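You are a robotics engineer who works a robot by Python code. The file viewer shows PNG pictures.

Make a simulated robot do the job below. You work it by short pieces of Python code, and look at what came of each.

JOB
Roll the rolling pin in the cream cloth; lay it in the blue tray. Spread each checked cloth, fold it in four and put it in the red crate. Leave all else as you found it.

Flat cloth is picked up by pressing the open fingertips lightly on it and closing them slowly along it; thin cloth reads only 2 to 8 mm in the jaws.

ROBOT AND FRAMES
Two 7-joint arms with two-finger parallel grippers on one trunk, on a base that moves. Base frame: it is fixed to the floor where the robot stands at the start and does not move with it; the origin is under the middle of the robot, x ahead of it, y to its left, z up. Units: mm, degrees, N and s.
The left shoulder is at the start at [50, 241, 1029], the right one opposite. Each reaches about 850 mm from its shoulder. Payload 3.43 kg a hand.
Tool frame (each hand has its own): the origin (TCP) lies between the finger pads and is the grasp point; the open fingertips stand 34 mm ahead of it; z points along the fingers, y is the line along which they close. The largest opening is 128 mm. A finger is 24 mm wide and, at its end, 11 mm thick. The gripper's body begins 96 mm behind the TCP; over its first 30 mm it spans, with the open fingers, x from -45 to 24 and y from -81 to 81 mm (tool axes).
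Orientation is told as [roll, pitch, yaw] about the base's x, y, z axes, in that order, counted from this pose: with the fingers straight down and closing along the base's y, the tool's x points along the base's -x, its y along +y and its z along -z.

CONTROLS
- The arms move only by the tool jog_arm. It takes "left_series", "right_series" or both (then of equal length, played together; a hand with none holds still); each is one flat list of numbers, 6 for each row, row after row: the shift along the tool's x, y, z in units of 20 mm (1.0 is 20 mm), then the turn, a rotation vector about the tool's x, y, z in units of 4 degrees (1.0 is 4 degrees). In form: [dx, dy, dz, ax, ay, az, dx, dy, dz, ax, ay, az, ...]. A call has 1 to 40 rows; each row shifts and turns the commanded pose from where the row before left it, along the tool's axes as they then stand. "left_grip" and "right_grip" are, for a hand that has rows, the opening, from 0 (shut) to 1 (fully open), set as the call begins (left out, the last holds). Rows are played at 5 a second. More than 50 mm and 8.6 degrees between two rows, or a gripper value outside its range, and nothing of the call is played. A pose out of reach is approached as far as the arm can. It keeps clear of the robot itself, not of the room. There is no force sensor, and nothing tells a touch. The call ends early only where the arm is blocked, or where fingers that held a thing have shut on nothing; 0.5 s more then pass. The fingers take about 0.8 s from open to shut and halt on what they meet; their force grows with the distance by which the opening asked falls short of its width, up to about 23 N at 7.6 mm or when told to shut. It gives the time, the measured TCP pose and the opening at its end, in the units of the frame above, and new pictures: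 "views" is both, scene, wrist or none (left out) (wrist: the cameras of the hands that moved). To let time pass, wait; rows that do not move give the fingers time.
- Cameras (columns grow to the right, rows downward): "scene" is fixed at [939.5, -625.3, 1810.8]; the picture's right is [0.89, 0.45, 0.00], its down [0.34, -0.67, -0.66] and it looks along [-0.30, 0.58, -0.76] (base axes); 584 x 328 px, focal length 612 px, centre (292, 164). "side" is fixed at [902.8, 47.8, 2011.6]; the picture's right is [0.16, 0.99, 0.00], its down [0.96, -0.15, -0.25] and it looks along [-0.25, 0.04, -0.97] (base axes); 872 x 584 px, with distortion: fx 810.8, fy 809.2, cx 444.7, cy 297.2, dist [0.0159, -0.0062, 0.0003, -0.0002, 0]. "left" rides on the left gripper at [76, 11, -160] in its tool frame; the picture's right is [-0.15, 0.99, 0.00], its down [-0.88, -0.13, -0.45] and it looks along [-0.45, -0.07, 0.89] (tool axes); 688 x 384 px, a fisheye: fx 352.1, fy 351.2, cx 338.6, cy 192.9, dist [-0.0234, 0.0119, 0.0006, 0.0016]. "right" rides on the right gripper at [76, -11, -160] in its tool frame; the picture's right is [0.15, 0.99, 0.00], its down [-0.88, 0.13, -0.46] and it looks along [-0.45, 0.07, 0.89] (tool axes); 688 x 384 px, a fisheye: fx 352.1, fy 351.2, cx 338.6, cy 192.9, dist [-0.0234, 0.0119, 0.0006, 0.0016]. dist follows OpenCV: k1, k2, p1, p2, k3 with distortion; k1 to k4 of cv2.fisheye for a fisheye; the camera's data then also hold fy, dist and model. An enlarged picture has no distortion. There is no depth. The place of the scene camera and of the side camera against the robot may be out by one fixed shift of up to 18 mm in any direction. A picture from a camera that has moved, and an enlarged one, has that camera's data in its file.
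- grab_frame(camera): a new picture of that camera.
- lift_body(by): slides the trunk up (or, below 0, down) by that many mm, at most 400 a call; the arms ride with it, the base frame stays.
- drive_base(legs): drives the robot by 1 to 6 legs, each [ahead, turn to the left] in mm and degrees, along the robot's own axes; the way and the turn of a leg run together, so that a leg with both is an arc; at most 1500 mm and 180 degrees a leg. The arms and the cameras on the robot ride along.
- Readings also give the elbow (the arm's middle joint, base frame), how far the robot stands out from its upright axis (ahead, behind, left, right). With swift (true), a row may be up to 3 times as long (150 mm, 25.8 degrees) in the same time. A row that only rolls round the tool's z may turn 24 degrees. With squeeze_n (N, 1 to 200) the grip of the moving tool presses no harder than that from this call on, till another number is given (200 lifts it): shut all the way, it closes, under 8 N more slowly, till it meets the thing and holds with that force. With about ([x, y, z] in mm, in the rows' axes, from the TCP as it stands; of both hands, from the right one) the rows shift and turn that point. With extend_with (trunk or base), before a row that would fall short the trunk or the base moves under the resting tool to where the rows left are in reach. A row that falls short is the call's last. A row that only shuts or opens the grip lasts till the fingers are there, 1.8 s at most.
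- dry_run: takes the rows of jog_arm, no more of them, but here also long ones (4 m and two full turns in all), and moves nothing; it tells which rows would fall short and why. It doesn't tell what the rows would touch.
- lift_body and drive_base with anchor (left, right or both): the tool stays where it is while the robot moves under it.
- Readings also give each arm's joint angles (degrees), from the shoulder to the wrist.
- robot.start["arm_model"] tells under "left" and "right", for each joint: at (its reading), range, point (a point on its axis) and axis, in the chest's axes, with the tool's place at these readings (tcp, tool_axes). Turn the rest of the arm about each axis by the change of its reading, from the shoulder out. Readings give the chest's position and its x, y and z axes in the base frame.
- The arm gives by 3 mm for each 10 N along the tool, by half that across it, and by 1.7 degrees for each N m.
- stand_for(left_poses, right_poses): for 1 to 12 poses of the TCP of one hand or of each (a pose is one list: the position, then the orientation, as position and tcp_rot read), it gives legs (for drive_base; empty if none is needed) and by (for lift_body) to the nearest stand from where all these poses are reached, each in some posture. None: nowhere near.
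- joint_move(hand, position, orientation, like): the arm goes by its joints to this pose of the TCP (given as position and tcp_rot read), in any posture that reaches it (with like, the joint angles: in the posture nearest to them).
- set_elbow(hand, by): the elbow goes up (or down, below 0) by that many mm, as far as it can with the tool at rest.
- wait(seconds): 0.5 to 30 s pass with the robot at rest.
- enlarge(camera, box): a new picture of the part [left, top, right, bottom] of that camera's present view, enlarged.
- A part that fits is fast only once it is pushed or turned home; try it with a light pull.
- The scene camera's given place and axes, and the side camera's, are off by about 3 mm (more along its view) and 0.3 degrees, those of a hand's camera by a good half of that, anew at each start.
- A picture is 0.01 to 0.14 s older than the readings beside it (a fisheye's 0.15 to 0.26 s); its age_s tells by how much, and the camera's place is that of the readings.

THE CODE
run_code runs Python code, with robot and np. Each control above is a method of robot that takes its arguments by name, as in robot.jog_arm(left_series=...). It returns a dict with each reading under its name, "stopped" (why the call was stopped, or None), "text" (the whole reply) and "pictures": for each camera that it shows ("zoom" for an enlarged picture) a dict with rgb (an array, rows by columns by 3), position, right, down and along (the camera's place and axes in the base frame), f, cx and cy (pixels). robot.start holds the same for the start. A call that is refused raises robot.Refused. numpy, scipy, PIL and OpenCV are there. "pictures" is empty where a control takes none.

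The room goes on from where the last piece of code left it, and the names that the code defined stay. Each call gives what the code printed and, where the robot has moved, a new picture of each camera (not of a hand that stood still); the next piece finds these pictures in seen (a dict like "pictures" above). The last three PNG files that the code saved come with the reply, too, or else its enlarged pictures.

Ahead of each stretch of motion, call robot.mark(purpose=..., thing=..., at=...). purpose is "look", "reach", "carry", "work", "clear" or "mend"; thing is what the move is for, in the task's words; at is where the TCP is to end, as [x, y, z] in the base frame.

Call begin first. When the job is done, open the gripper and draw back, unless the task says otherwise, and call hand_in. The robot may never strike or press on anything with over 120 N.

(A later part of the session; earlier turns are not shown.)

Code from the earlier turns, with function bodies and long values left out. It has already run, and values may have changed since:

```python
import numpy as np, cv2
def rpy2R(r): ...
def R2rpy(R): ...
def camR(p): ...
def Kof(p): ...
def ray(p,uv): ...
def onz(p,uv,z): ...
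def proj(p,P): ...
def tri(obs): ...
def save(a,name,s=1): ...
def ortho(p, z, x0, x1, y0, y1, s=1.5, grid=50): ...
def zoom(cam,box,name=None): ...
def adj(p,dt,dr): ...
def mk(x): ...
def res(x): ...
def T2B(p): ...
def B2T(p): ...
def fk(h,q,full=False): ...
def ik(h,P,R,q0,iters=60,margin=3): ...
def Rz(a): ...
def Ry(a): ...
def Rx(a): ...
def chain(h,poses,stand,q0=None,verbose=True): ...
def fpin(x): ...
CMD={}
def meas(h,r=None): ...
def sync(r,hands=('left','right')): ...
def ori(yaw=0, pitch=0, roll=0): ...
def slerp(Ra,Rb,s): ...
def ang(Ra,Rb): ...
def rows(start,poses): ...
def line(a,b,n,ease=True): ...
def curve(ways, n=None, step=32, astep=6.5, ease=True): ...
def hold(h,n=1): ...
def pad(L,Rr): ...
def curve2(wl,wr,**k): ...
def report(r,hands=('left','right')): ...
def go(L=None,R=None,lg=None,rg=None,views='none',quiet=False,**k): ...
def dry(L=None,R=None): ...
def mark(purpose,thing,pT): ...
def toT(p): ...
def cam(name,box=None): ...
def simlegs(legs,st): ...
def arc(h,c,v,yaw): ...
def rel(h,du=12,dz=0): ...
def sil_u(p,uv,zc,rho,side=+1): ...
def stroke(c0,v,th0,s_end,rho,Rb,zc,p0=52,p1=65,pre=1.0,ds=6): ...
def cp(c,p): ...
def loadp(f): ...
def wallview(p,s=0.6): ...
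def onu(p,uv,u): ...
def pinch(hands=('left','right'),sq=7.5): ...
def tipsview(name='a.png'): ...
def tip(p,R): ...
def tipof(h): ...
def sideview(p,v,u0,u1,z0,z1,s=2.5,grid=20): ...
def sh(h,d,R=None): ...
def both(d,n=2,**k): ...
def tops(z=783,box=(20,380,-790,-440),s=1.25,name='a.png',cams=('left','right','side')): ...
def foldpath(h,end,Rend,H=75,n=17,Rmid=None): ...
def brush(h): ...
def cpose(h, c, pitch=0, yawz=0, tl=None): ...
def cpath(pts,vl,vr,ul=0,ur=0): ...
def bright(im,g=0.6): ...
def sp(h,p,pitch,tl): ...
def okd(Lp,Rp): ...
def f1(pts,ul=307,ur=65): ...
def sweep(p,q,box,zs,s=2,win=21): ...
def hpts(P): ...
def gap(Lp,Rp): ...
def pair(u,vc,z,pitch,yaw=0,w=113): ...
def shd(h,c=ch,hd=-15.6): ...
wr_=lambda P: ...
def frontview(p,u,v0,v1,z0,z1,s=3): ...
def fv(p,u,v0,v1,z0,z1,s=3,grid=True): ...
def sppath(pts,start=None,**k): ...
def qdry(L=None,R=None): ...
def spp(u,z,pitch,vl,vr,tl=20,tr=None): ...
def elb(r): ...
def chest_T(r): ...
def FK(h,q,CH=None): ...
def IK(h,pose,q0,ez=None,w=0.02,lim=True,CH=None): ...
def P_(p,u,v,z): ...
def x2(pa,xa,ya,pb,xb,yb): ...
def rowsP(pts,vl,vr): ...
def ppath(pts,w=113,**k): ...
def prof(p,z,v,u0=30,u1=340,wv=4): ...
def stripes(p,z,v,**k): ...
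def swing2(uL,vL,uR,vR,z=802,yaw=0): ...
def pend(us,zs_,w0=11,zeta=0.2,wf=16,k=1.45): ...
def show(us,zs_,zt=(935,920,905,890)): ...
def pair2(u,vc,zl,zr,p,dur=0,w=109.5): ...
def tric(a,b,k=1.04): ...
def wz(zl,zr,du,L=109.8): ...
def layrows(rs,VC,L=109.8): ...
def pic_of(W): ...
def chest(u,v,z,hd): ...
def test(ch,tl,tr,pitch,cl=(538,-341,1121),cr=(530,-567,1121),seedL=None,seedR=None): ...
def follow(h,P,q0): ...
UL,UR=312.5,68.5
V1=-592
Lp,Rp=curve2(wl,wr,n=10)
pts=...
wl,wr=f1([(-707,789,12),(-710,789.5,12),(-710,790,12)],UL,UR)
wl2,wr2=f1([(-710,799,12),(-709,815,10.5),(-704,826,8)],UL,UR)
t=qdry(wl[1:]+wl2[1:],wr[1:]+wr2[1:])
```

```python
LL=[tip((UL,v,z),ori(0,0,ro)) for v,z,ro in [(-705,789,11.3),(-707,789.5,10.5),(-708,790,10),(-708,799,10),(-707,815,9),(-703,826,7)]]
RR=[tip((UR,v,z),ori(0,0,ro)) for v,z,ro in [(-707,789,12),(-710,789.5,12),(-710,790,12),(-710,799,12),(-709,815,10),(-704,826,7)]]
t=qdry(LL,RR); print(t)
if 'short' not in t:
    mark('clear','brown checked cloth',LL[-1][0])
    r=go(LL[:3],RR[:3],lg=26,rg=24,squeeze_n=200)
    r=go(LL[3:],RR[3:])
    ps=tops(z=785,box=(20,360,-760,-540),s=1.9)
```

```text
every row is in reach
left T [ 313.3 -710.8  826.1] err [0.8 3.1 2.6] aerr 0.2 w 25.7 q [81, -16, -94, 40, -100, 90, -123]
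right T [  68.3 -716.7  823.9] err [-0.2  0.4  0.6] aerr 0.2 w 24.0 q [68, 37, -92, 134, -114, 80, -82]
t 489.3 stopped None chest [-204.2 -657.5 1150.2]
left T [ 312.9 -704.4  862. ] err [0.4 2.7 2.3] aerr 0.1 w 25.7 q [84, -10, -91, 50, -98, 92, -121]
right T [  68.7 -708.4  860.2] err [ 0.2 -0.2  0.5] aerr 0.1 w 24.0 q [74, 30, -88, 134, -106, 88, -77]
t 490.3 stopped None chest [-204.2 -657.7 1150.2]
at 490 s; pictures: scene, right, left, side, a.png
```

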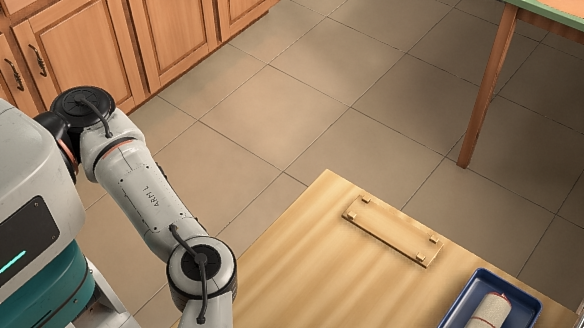

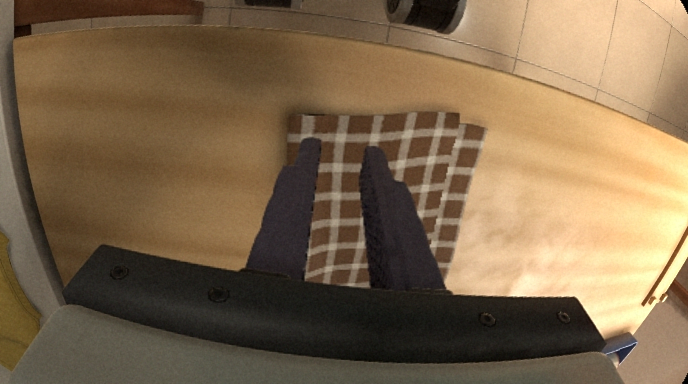

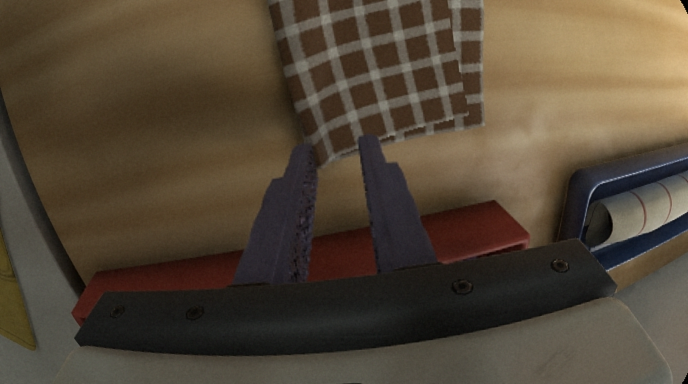

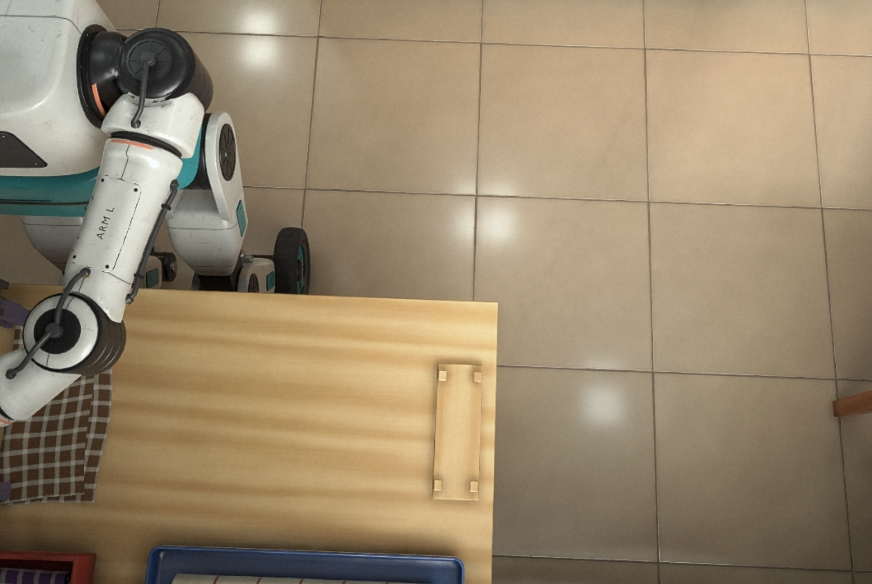

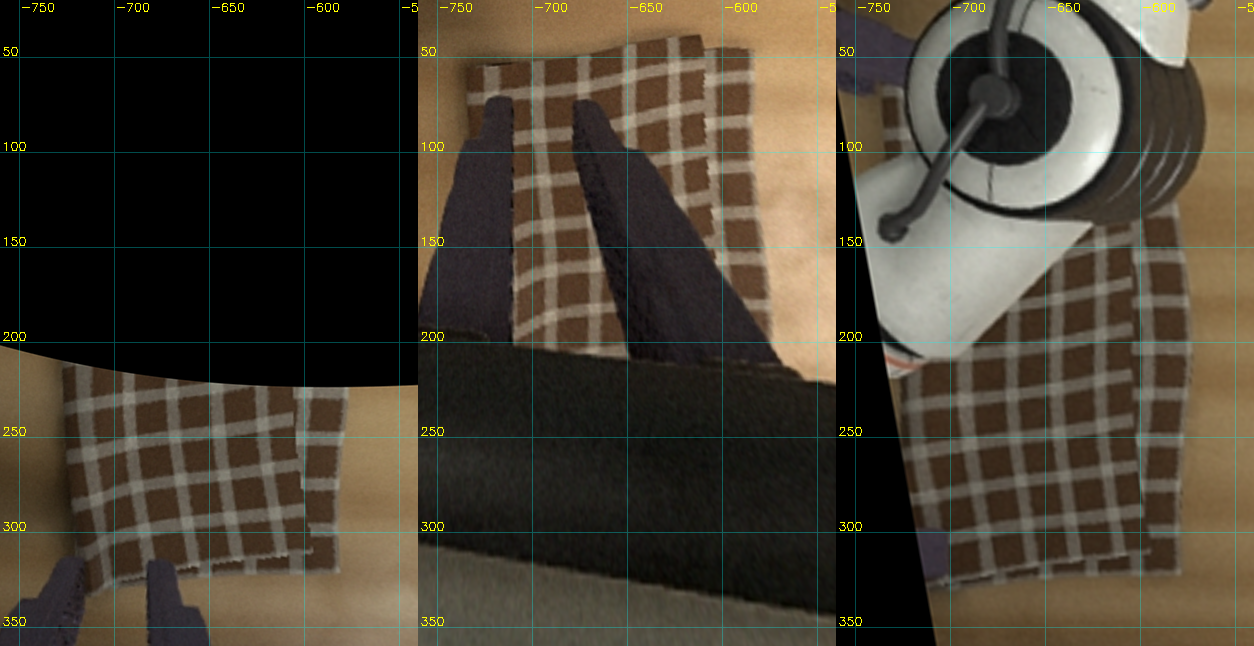

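```python
CMD['left']=(CMD['left'][0]+np.array([0.6,2.6,2.2]),CMD['left'][1])
ul,ur=279,100
L=[CMD['left'],tip((295,-665,815),ori(0,0,3)),tip((ul,-634,797),ori(0)),tip((ul,-632,782.2),ori(0))]
R=[CMD['right'],tip((84,-670,815),ori(0,0,3)),tip((ur,-640,797),ori(0)),tip((ur,-638,782.2),ori(0))]
Lp,Rp=curve2(L,R,n=7); print(gap(Lp,Rp))
L2=line(Lp[-1],tip((ul+6,-632+19,782.2),ori(0)),5); R2=line(Rp[-1],tip((ur+6,-638+24,782.2),ori(0)),5)
t=qdry(Lp+L2,Rp+R2); print(t)
if 'short' not in t and min(gap(Lp,Rp))>15:
    mark('work','brown checked cloth',L2[-1][0])
    r=go(Lp,Rp)
    r=go(L2,R2)
    ps=tops(z=785,box=(20,360,-760,-540),s=1.9)
```

```text
[91, 80, 67, 51, 37, 34, 34]
every row is in reach
left T [ 278.4 -631.5  816.7] err [-0.6  0.5  0.5] aerr 0.1 w 25.7 q [79, 12, -92, 79, -100, 84, -113]
right T [  99.9 -637.5  816.5] err [-0.1  0.5  0.3] aerr 0.2 w 24.0 q [73, 12, -94, 112, -108, 90, -78]
t 492.1 stopped None chest [-204.4 -657.5 1150.3]
left T [ 284.6 -612.7  816.6] err [-0.4  0.3  0.4] aerr 0.1 w 25.7 q [79, 15, -92, 80, -100, 84, -115]
right T [ 105.7 -613.4  817. ] err [-0.3  0.6  0.8] aerr 0.3 w 24.0 q [73, 7, -93, 107, -107, 90, -79]
t 493.5 stopped None chest [-204.3 -657.6 1150.2]
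at 493 s; pictures: scene, right, left, side, a.png
```

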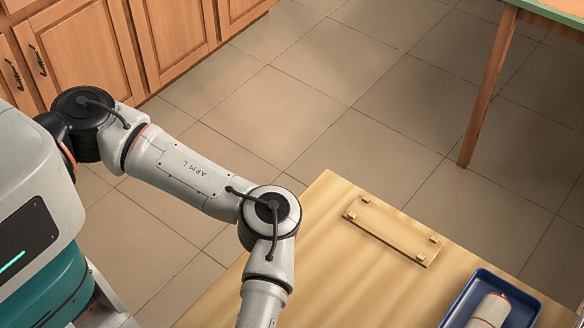

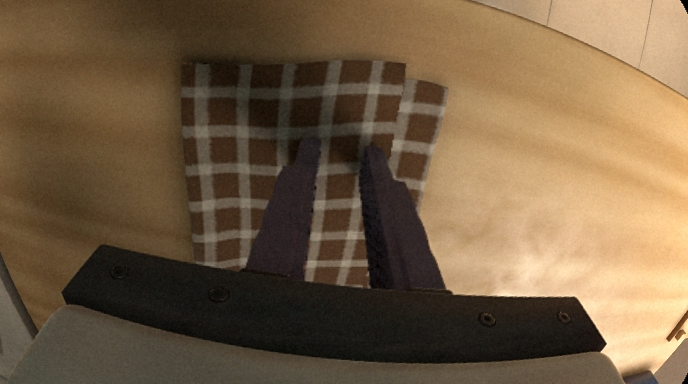

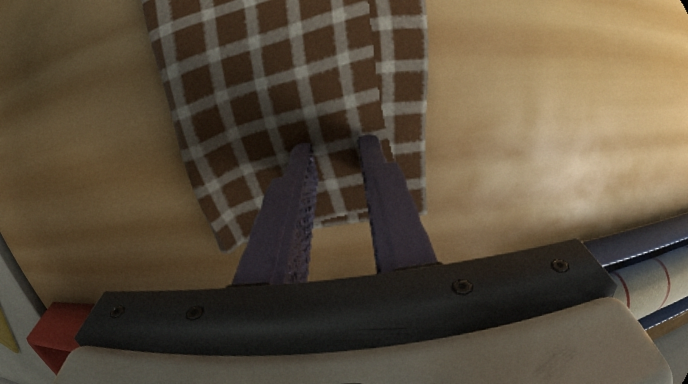

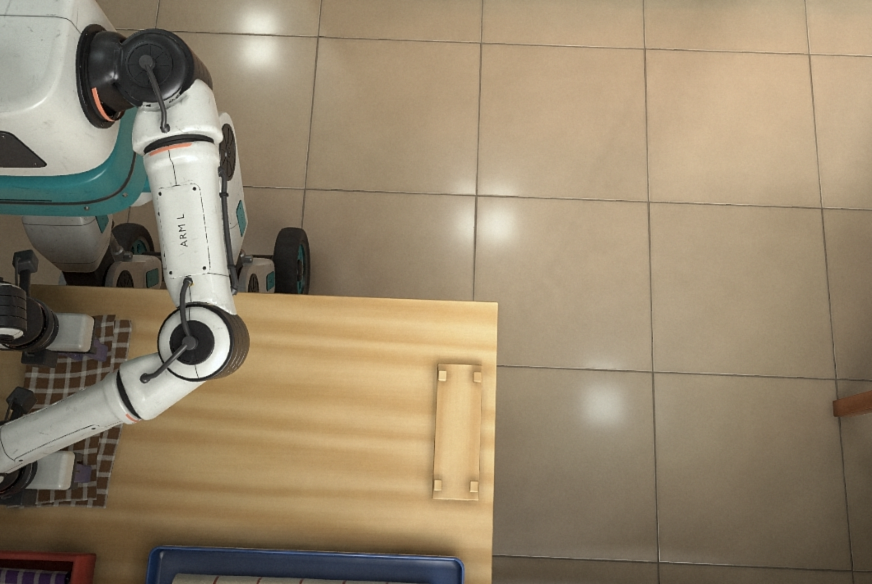

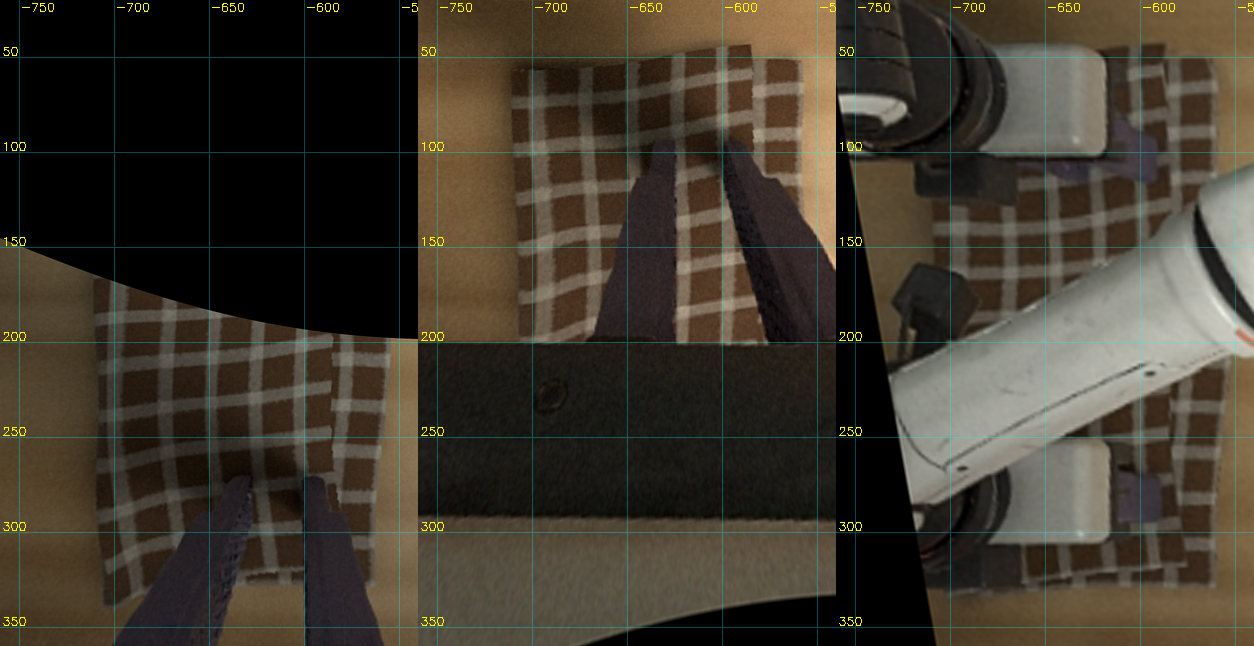

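```python
def swing3(uL,vL,uR,vR,z=802,yaw=0):
    Lt=cpose('left',(uL,vL,z),yawz=yaw); Rt=cpose('right',(uR,vR,z),yawz=yaw)
    tl0,tr0=tipof('left'),tipof('right')
    L=[CMD['left'],tip(tl0+[0,2,16],slerp(CMD['left'][1],Lt[1],0.04)),tip((tl0[0]-15,vL+12,z+35),slerp(CMD['left'][1],Lt[1],0.5)),tip((uL+25,vL+12,z+22),slerp(CMD['left'][1],Lt[1],0.9)),Lt]
    R=[CMD['right'],tip(tr0+[-2,-4,16],slerp(CMD['right'][1],Rt[1],0.04)),tip((tr0[0]+2,vR+15,z+35),slerp(CMD['right'][1],Rt[1],0.5)),tip((uR-28,vR-8,z+22),slerp(CMD['right'][1],Rt[1],0.9)),Rt]
    return curve2(L,R,astep=6.3)
Lp,Rp=swing3(181,-594,193.5,-705,yaw=5)
print(len(Lp),gap(Lp,Rp)); print([int(p[0][2]+34*p[1][2,2]) for p in Lp]); t=qdry(Lp,Rp); print(t)
```

```text
16 [34, 26, 20, 5, 12, 20, 32, 48, 51, 53, 61, 48, 37, 39, 26, 9]
[798, 806, 814, 821, 828, 832, 835, 837, 836, 835, 833, 830, 827, 823, 815, 805]
every row is in reach
at 493 s; pictures: scene, side
```

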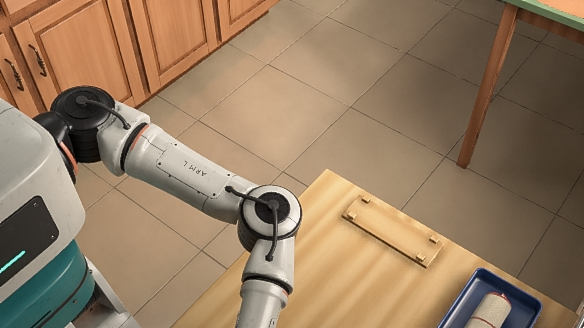

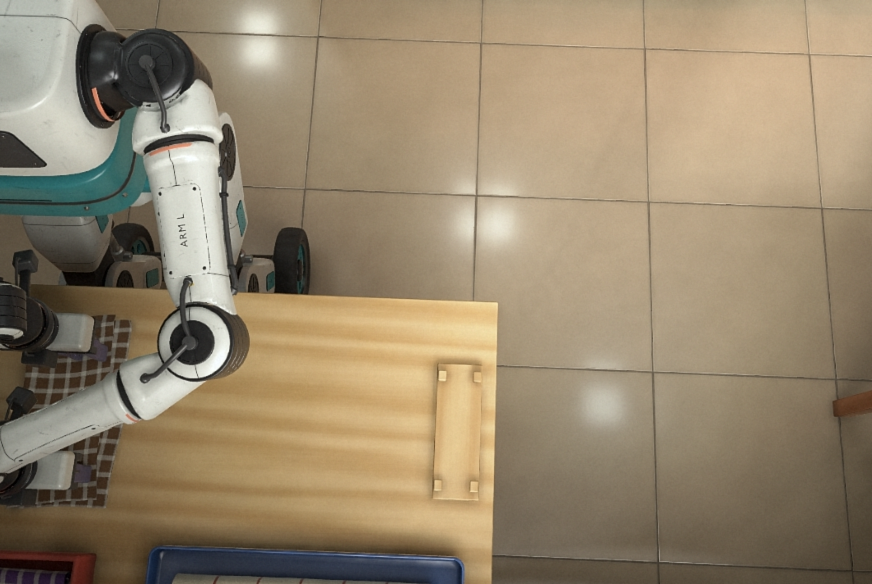

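```python
def swing3(uL,vL,uR,vR,z=802,yaw=0):
    Lt=cpose('left',(uL,vL,z),yawz=yaw); Rt=cpose('right',(uR,vR,z),yawz=yaw)
    tl0,tr0=tipof('left'),tipof('right')
    L=[CMD['left'],tip(tl0+[3,2,15],slerp(CMD['left'][1],Lt[1],0.03)),tip((tl0[0]+6,vL+14,z+33),slerp(CMD['left'][1],Lt[1],0.45)),tip((uL+28,vL+12,z+22),slerp(CMD['left'][1],Lt[1],0.9)),Lt]
    R=[CMD['right'],tip(tr0+[-4,-5,15],slerp(CMD['right'][1],Rt[1],0.03)),tip((tr0[0]-14,vR+12,z+33),slerp(CMD['right'][1],Rt[1],0.45)),tip((uR-30,vR-8,z+22),slerp(CMD['right'][1],Rt[1],0.9)),Rt]
    return curve2(L,R,astep=6.3)
Lp,Rp=swing3(181,-594,193.5,-705,yaw=5)
g=gap(Lp,Rp); print(len(Lp),g)
if min(g[:-1])>18 and okd(Lp,Rp):
    mark('reach','brown checked cloth',Lp[-1][0])
    r=go(Lp,Rp,lg=60,rg=60)
    print(elb(r))
    pa=cam('left',[220,40,470,260]); pb=cam('right',[220,40,470,260])
    save(np.hstack([ortho(dict(p,rgb=bright(p['rgb'])),785,100,270,-750,-530,s=3,grid=50) for p in (pa,pb)]),'a.png')
    for v in (-570,-590,-613): print('left',v,stripes(pa,785,v,u0=100,u1=280))
    for v in (-661,-686,-704): print('right',v,stripes(pb,786,v,u0=100,u1=280,wv=2))
    ps=tops(z=785,box=(20,360,-740,-530),s=1.9,name='b.png')
```

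```text
16 [40, 34, 29, 24, 33, 46, 64, 79, 73, 69, 68, 58, 40, 40, 25, 9]
every row is in reach
left T [ 180.8 -595.1  837.8] err [-0.3 -0.2 -0.2] aerr 0.1 w 59.7 q [70, 38, -84, 115, -104, 74, -10]
right T [ 194.1 -703.7  838. ] err [ 0.6  0.4 -0. ] aerr 0.2 w 59.9 q [64, 35, -76, 110, -103, 79, -23]
t 497.2 stopped None chest [-204.1 -657.4 1150.2]
{'left': array([  81., -237., 1062.]), 'right': array([   93., -1056.,  1040.])}
left -570 [142.  163.  187.  211.5 271.5]
left -590 [105.5 153.5 177.5 201.5 260.5]
left -613 [110.  158.5 181.5 206.  253.5]
right -661 [121.5 144.5 168.5 191.  214.5 238.  261.5]
right -686 [120.5 144.  169.5 193.  218.5 269.5]
right -704 [120.  151.5 195.  273. ]
at 497 s; pictures: scene, right, left, side, a.png, b.png
```

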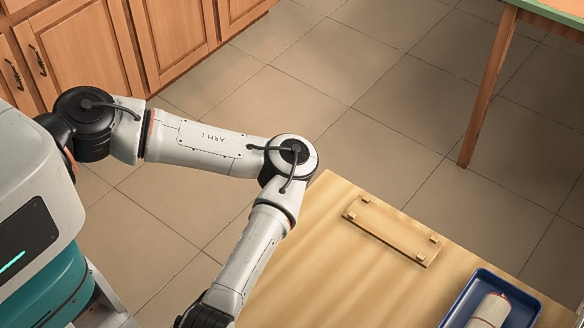

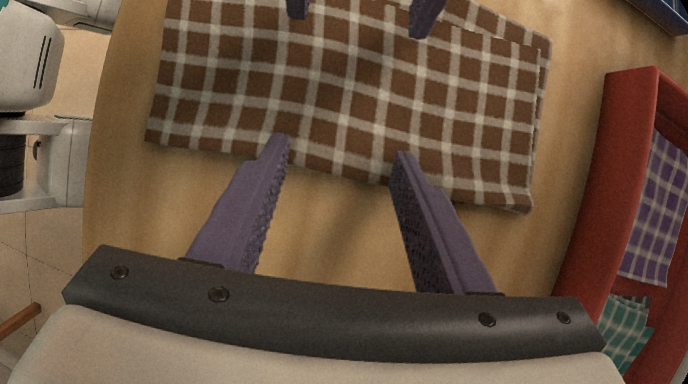

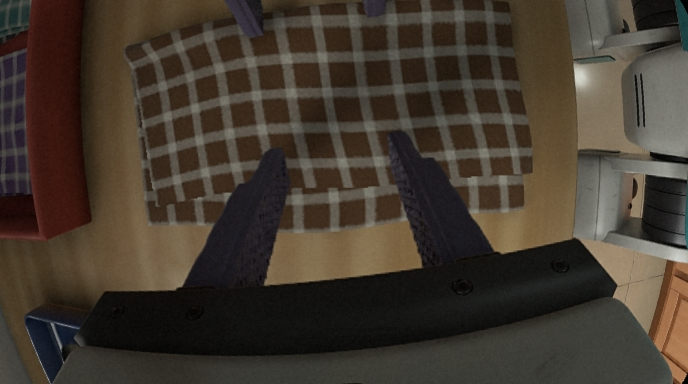

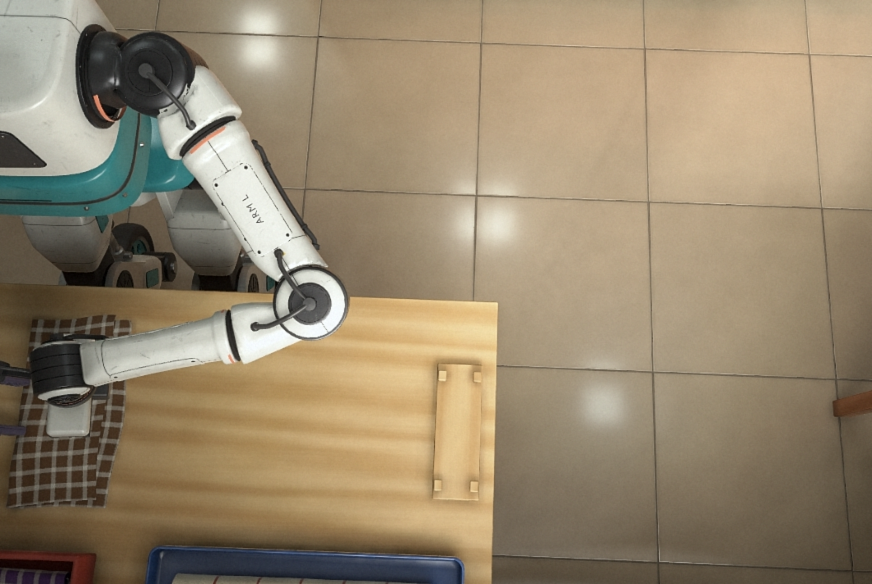

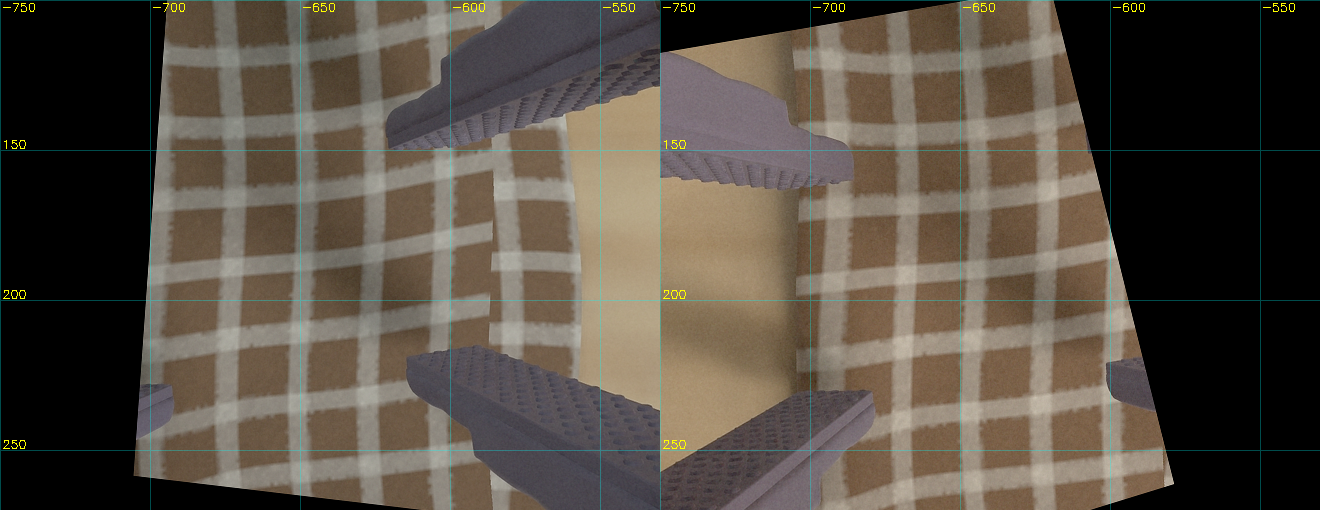

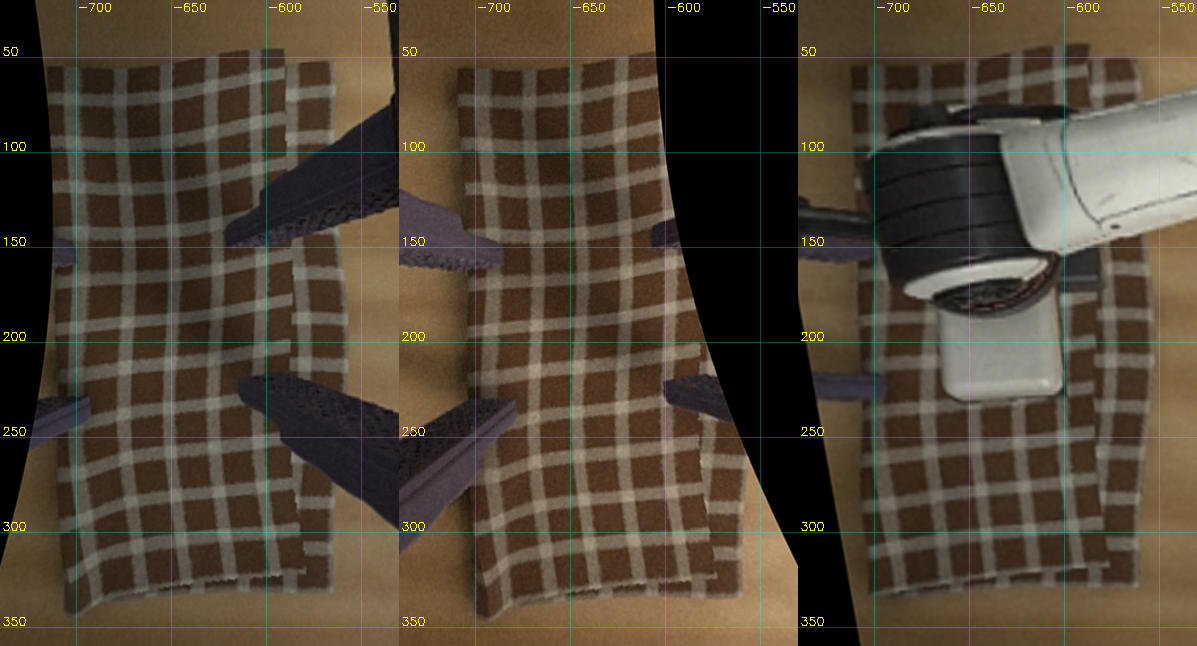

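```python
YW=7.0
Lt=cpose('left',(181,-591.3,780.3),yawz=YW); Rt=cpose('right',(195.8,-701.3,780.3),yawz=YW)
print(gap([Lt],[Rt]))
r=go(line(CMD['left'],Lt,4),line(CMD['right'],Rt,4))
r=go(hold('left'),hold('right'),lg=0,rg=0,squeeze_n=7.5)
pa=cam('left',[220,40,470,260]); pb=cam('right',[220,40,470,260])
save(np.hstack([bright(pa['rgb']),bright(pb['rgb'])]),'a.png')
ps=tops(z=785,box=(20,360,-740,-530),s=1.9,name='b.png')
```

```text
[8]
left T [ 181.  -592.4  818.3] err [-0.1 -0.2  2. ] aerr 0.0 w 59.4 q [67, 38, -85, 115, -107, 72, -9]
right T [ 195.6 -699.5  817.7] err [-0.1  0.9  1.4] aerr 0.1 w 59.9 q [63, 34, -78, 108, -105, 77, -26]
t 498.3 stopped None chest [-204.5 -657.4 1150.4]
left T [ 181.5 -592.3  818.3] err [ 0.4 -0.1  2. ] aerr 0.4 w 3.8 q [67, 38, -85, 115, -107, 71, -9]
right T [ 195.5 -699.4  817.9] err [-0.1  1.   1.6] aerr 0.2 w 3.5 q [63, 34, -78, 108, -104, 77, -26]
t 502.8 stopped None chest [-204.4 -657.4 1150.2]
at 503 s; pictures: scene, right, left, side, a.png, b.png
```

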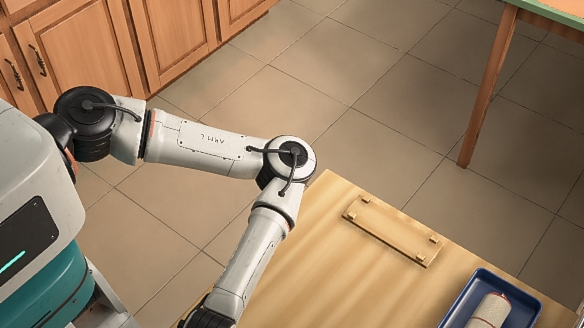

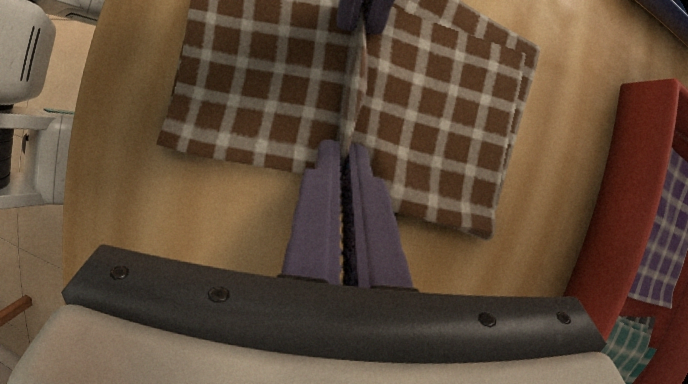

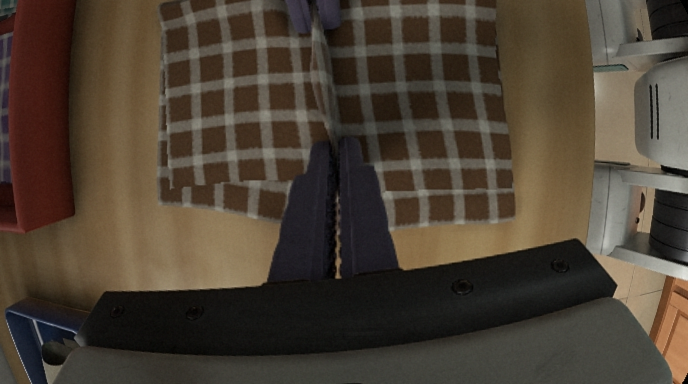

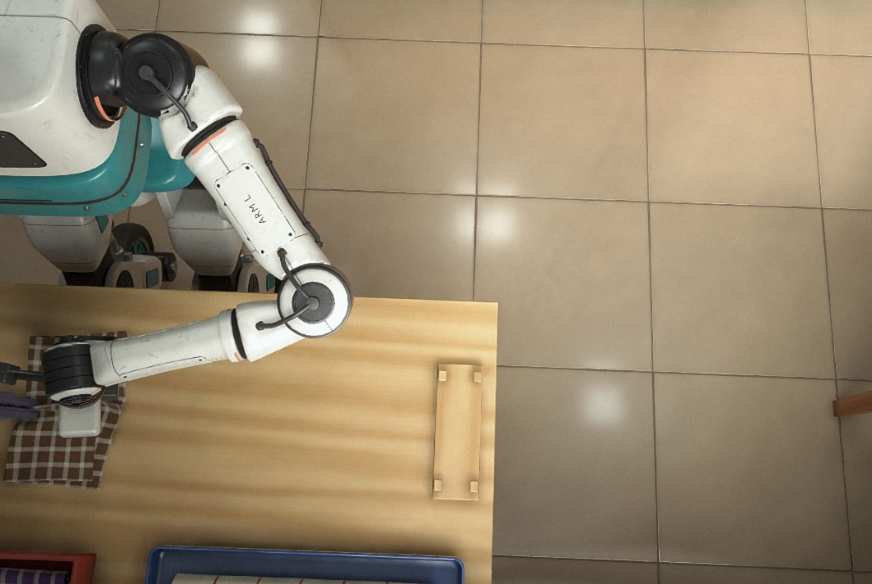

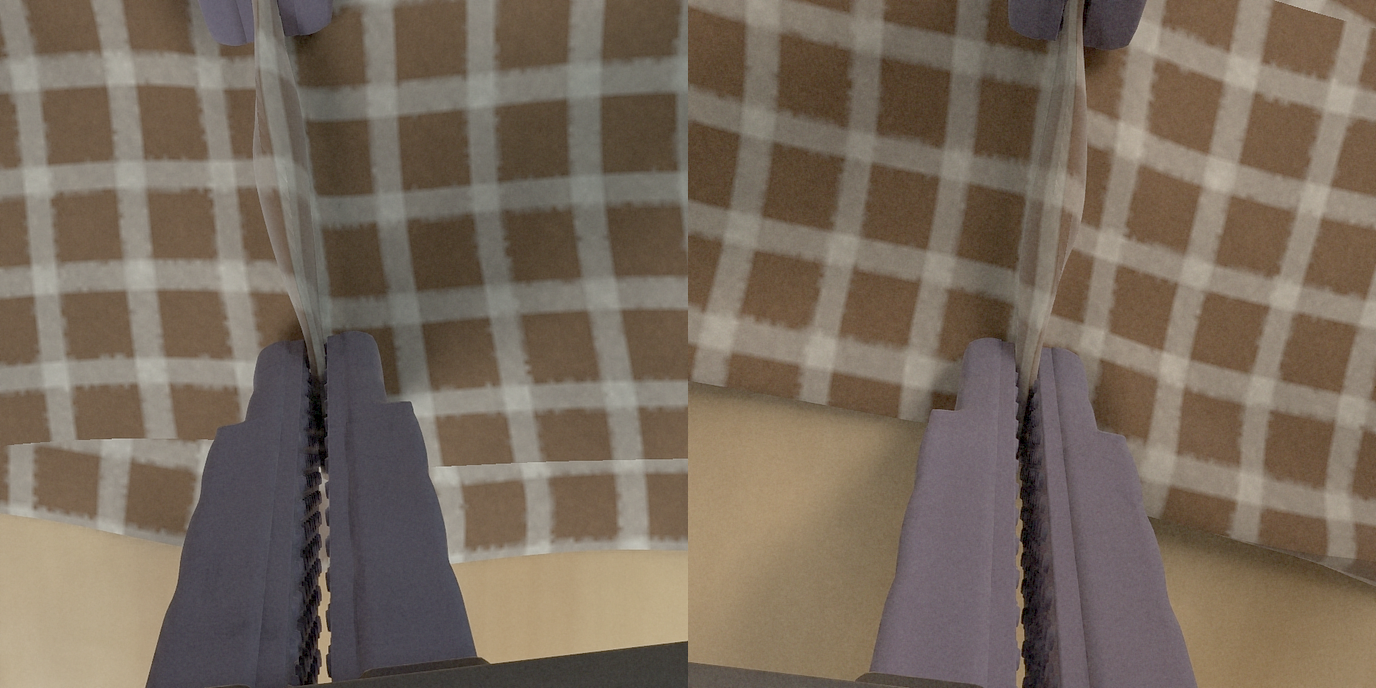

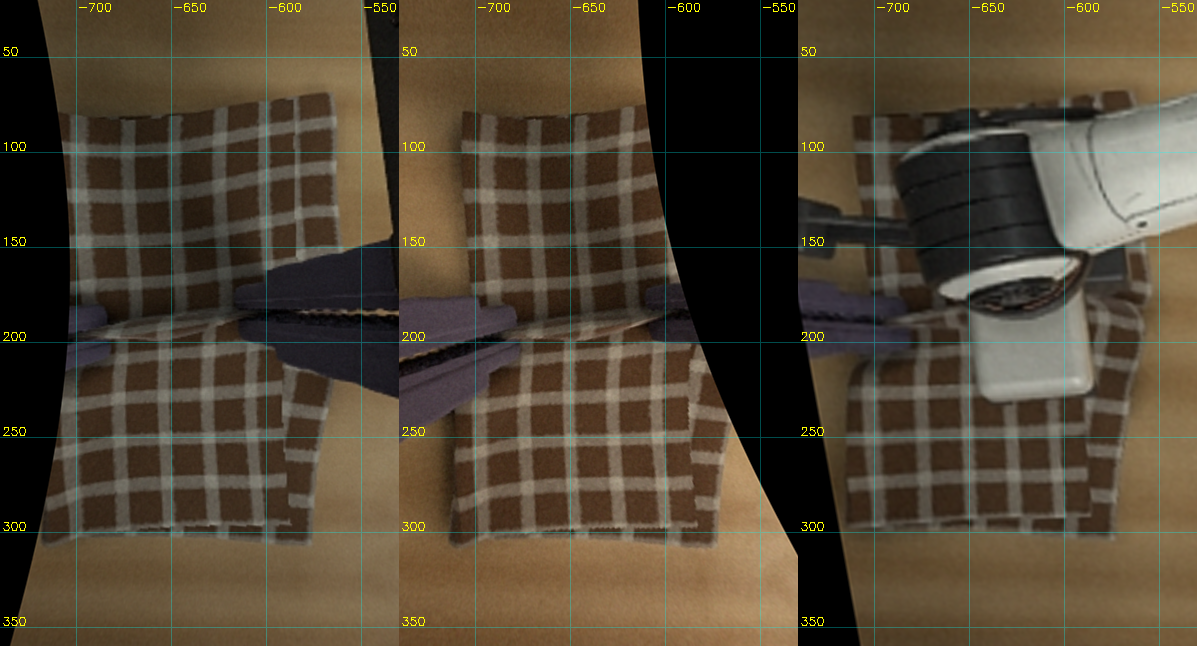

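```python
vc=-646.3; W=111; YW2=7.6
Lp,Rp=ppath([(188.4,vc,805,0,YW2),(187,vc,850,0,YW2),(184,vc,900,1,7),(190,vc-2,932,4,6),(232,vc-8,968,10,4)],w=W,step=24)
print(len(Lp),gap(Lp,Rp))
if okd(Lp,Rp):
    mark('work','brown checked cloth',Lp[-1][0])
    r=go(Lp,Rp)
    pa=cam('left',[150,0,520,260]); pb=cam('right',[150,0,520,260]); zs=cam('side',[0,360,150,510])
    save(np.hstack([bright(pa['rgb']),bright(pb['rgb'])]),'a.png')
    save(bright(zs['rgb'],0.8)[:,:600],'b.png')
```

```text
9 [8, 8, 8, 8, 8, 8, 8, 8, 8]
every row is in reach
left T [ 222.3 -599.9 1004.2] err [0.3 0.4 0.7] aerr 0.4 w 3.8 q [86, 34, -71, 114, -93, 87, -9]
right T [ 229.9 -708.6 1004. ] err [0.3 0.6 0.5] aerr 0.3 w 3.8 q [81, 34, -65, 113, -94, 91, -18]
t 505.1 stopped None chest [-204.2 -657.2 1150.2]
at 506 s; pictures: scene, right, left, side, a.png, b.png
```

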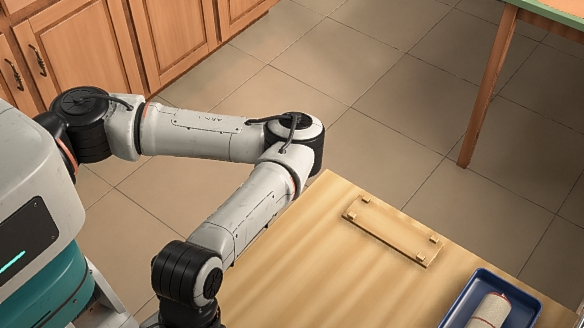

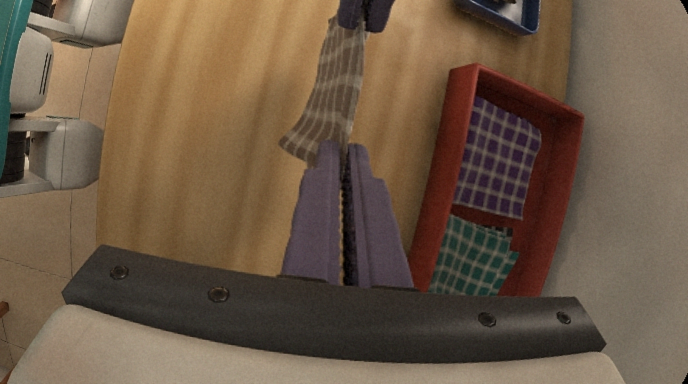

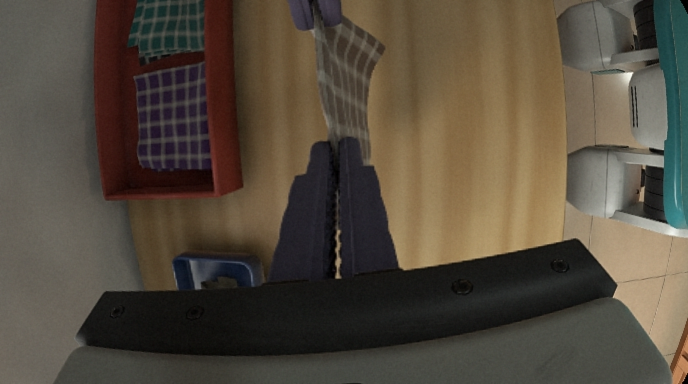

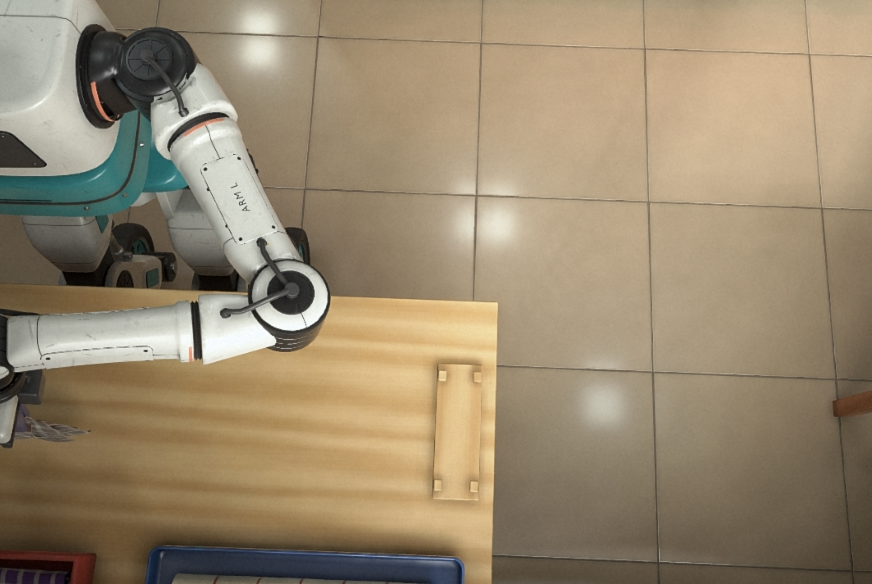

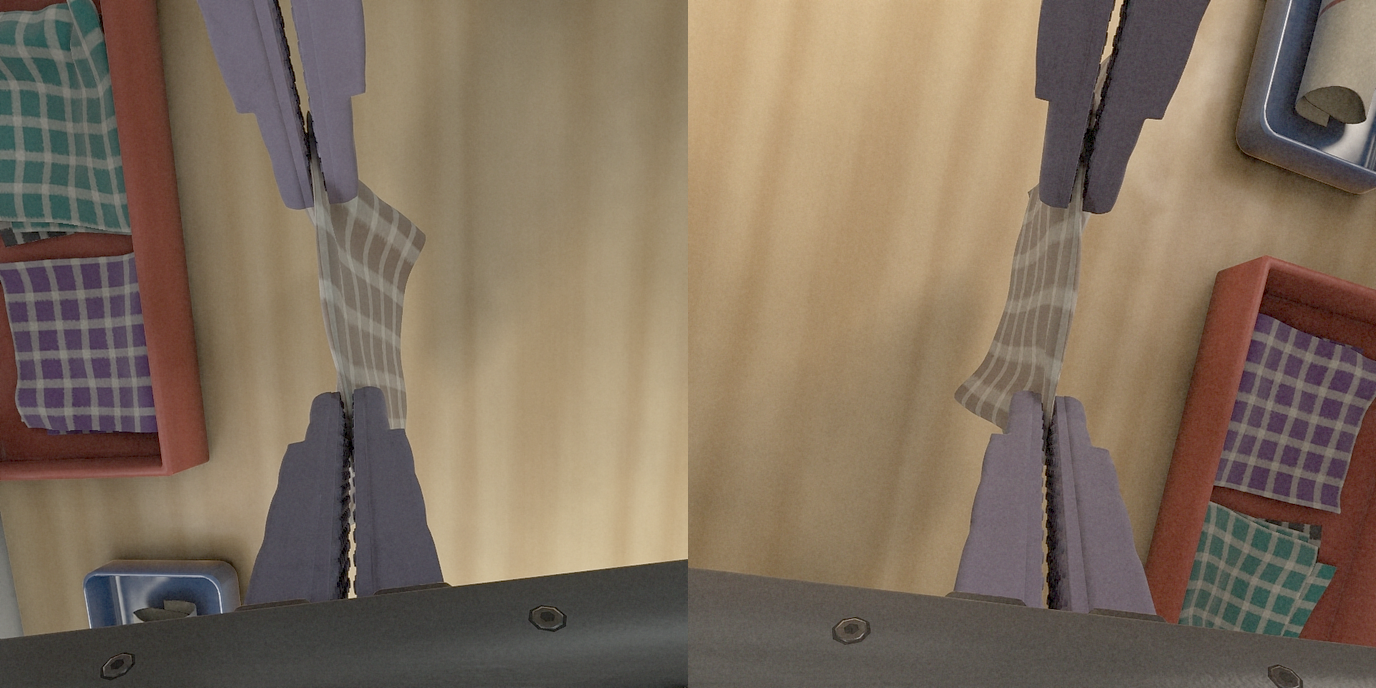

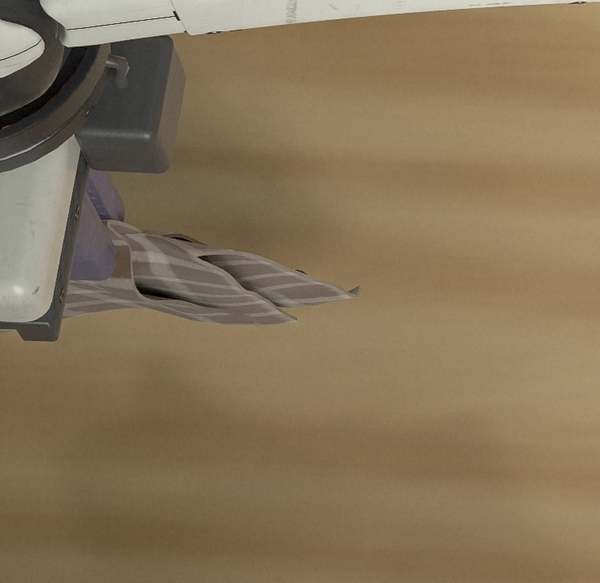

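```python
VC=-677.5
carry=[(320,-662,995,17,2),(420,-672,1000,26,0),(505,VC,976,36,0),(572,VC,940,44,0)]
Lp,Rp=ppath(carry,w=W,step=30)
print(len(Lp),gap(Lp,Rp))
if okd(Lp,Rp):
    mark('carry','brown checked cloth',pair(448,VC,808,12,0,W)[0][0])
    r=go(Lp,Rp)
    print(elb(r))
    pa=cam('left',[200,0,600,280]); pb=cam('right',[90,0,490,280])
    save(np.hstack([bright(pa['rgb']),bright(pb['rgb'])]),'a.png')
    save(np.hstack([ortho(dict(p,rgb=bright(p['rgb'])),798,400,640,-790,-550,s=2.5,grid=50) for p in (pa,pb)]),'b.png')
```

```text
12 [8, 8, 8, 8, 9, 9, 9, 8, 8, 8, 8, 8]
every row is in reach
left T [ 546.6 -623.1  965.9] err [-0.4 -0.2 -0. ] aerr 0.2 w 3.8 q [82, 10, -77, 52, -117, 49, -53]
right T [ 546.9 -731.9  966.2] err [-0.   0.2  0.3] aerr 0.2 w 3.8 q [78, 19, -70, 59, -120, 52, -55]
t 511.0 stopped None chest [-204.3 -657.4 1150.2]
{'left': array([ 147., -375., 1112.]), 'right': array([ 145., -975., 1095.])}
at 511 s; pictures: scene, right, left, side, a.png, b.png
```

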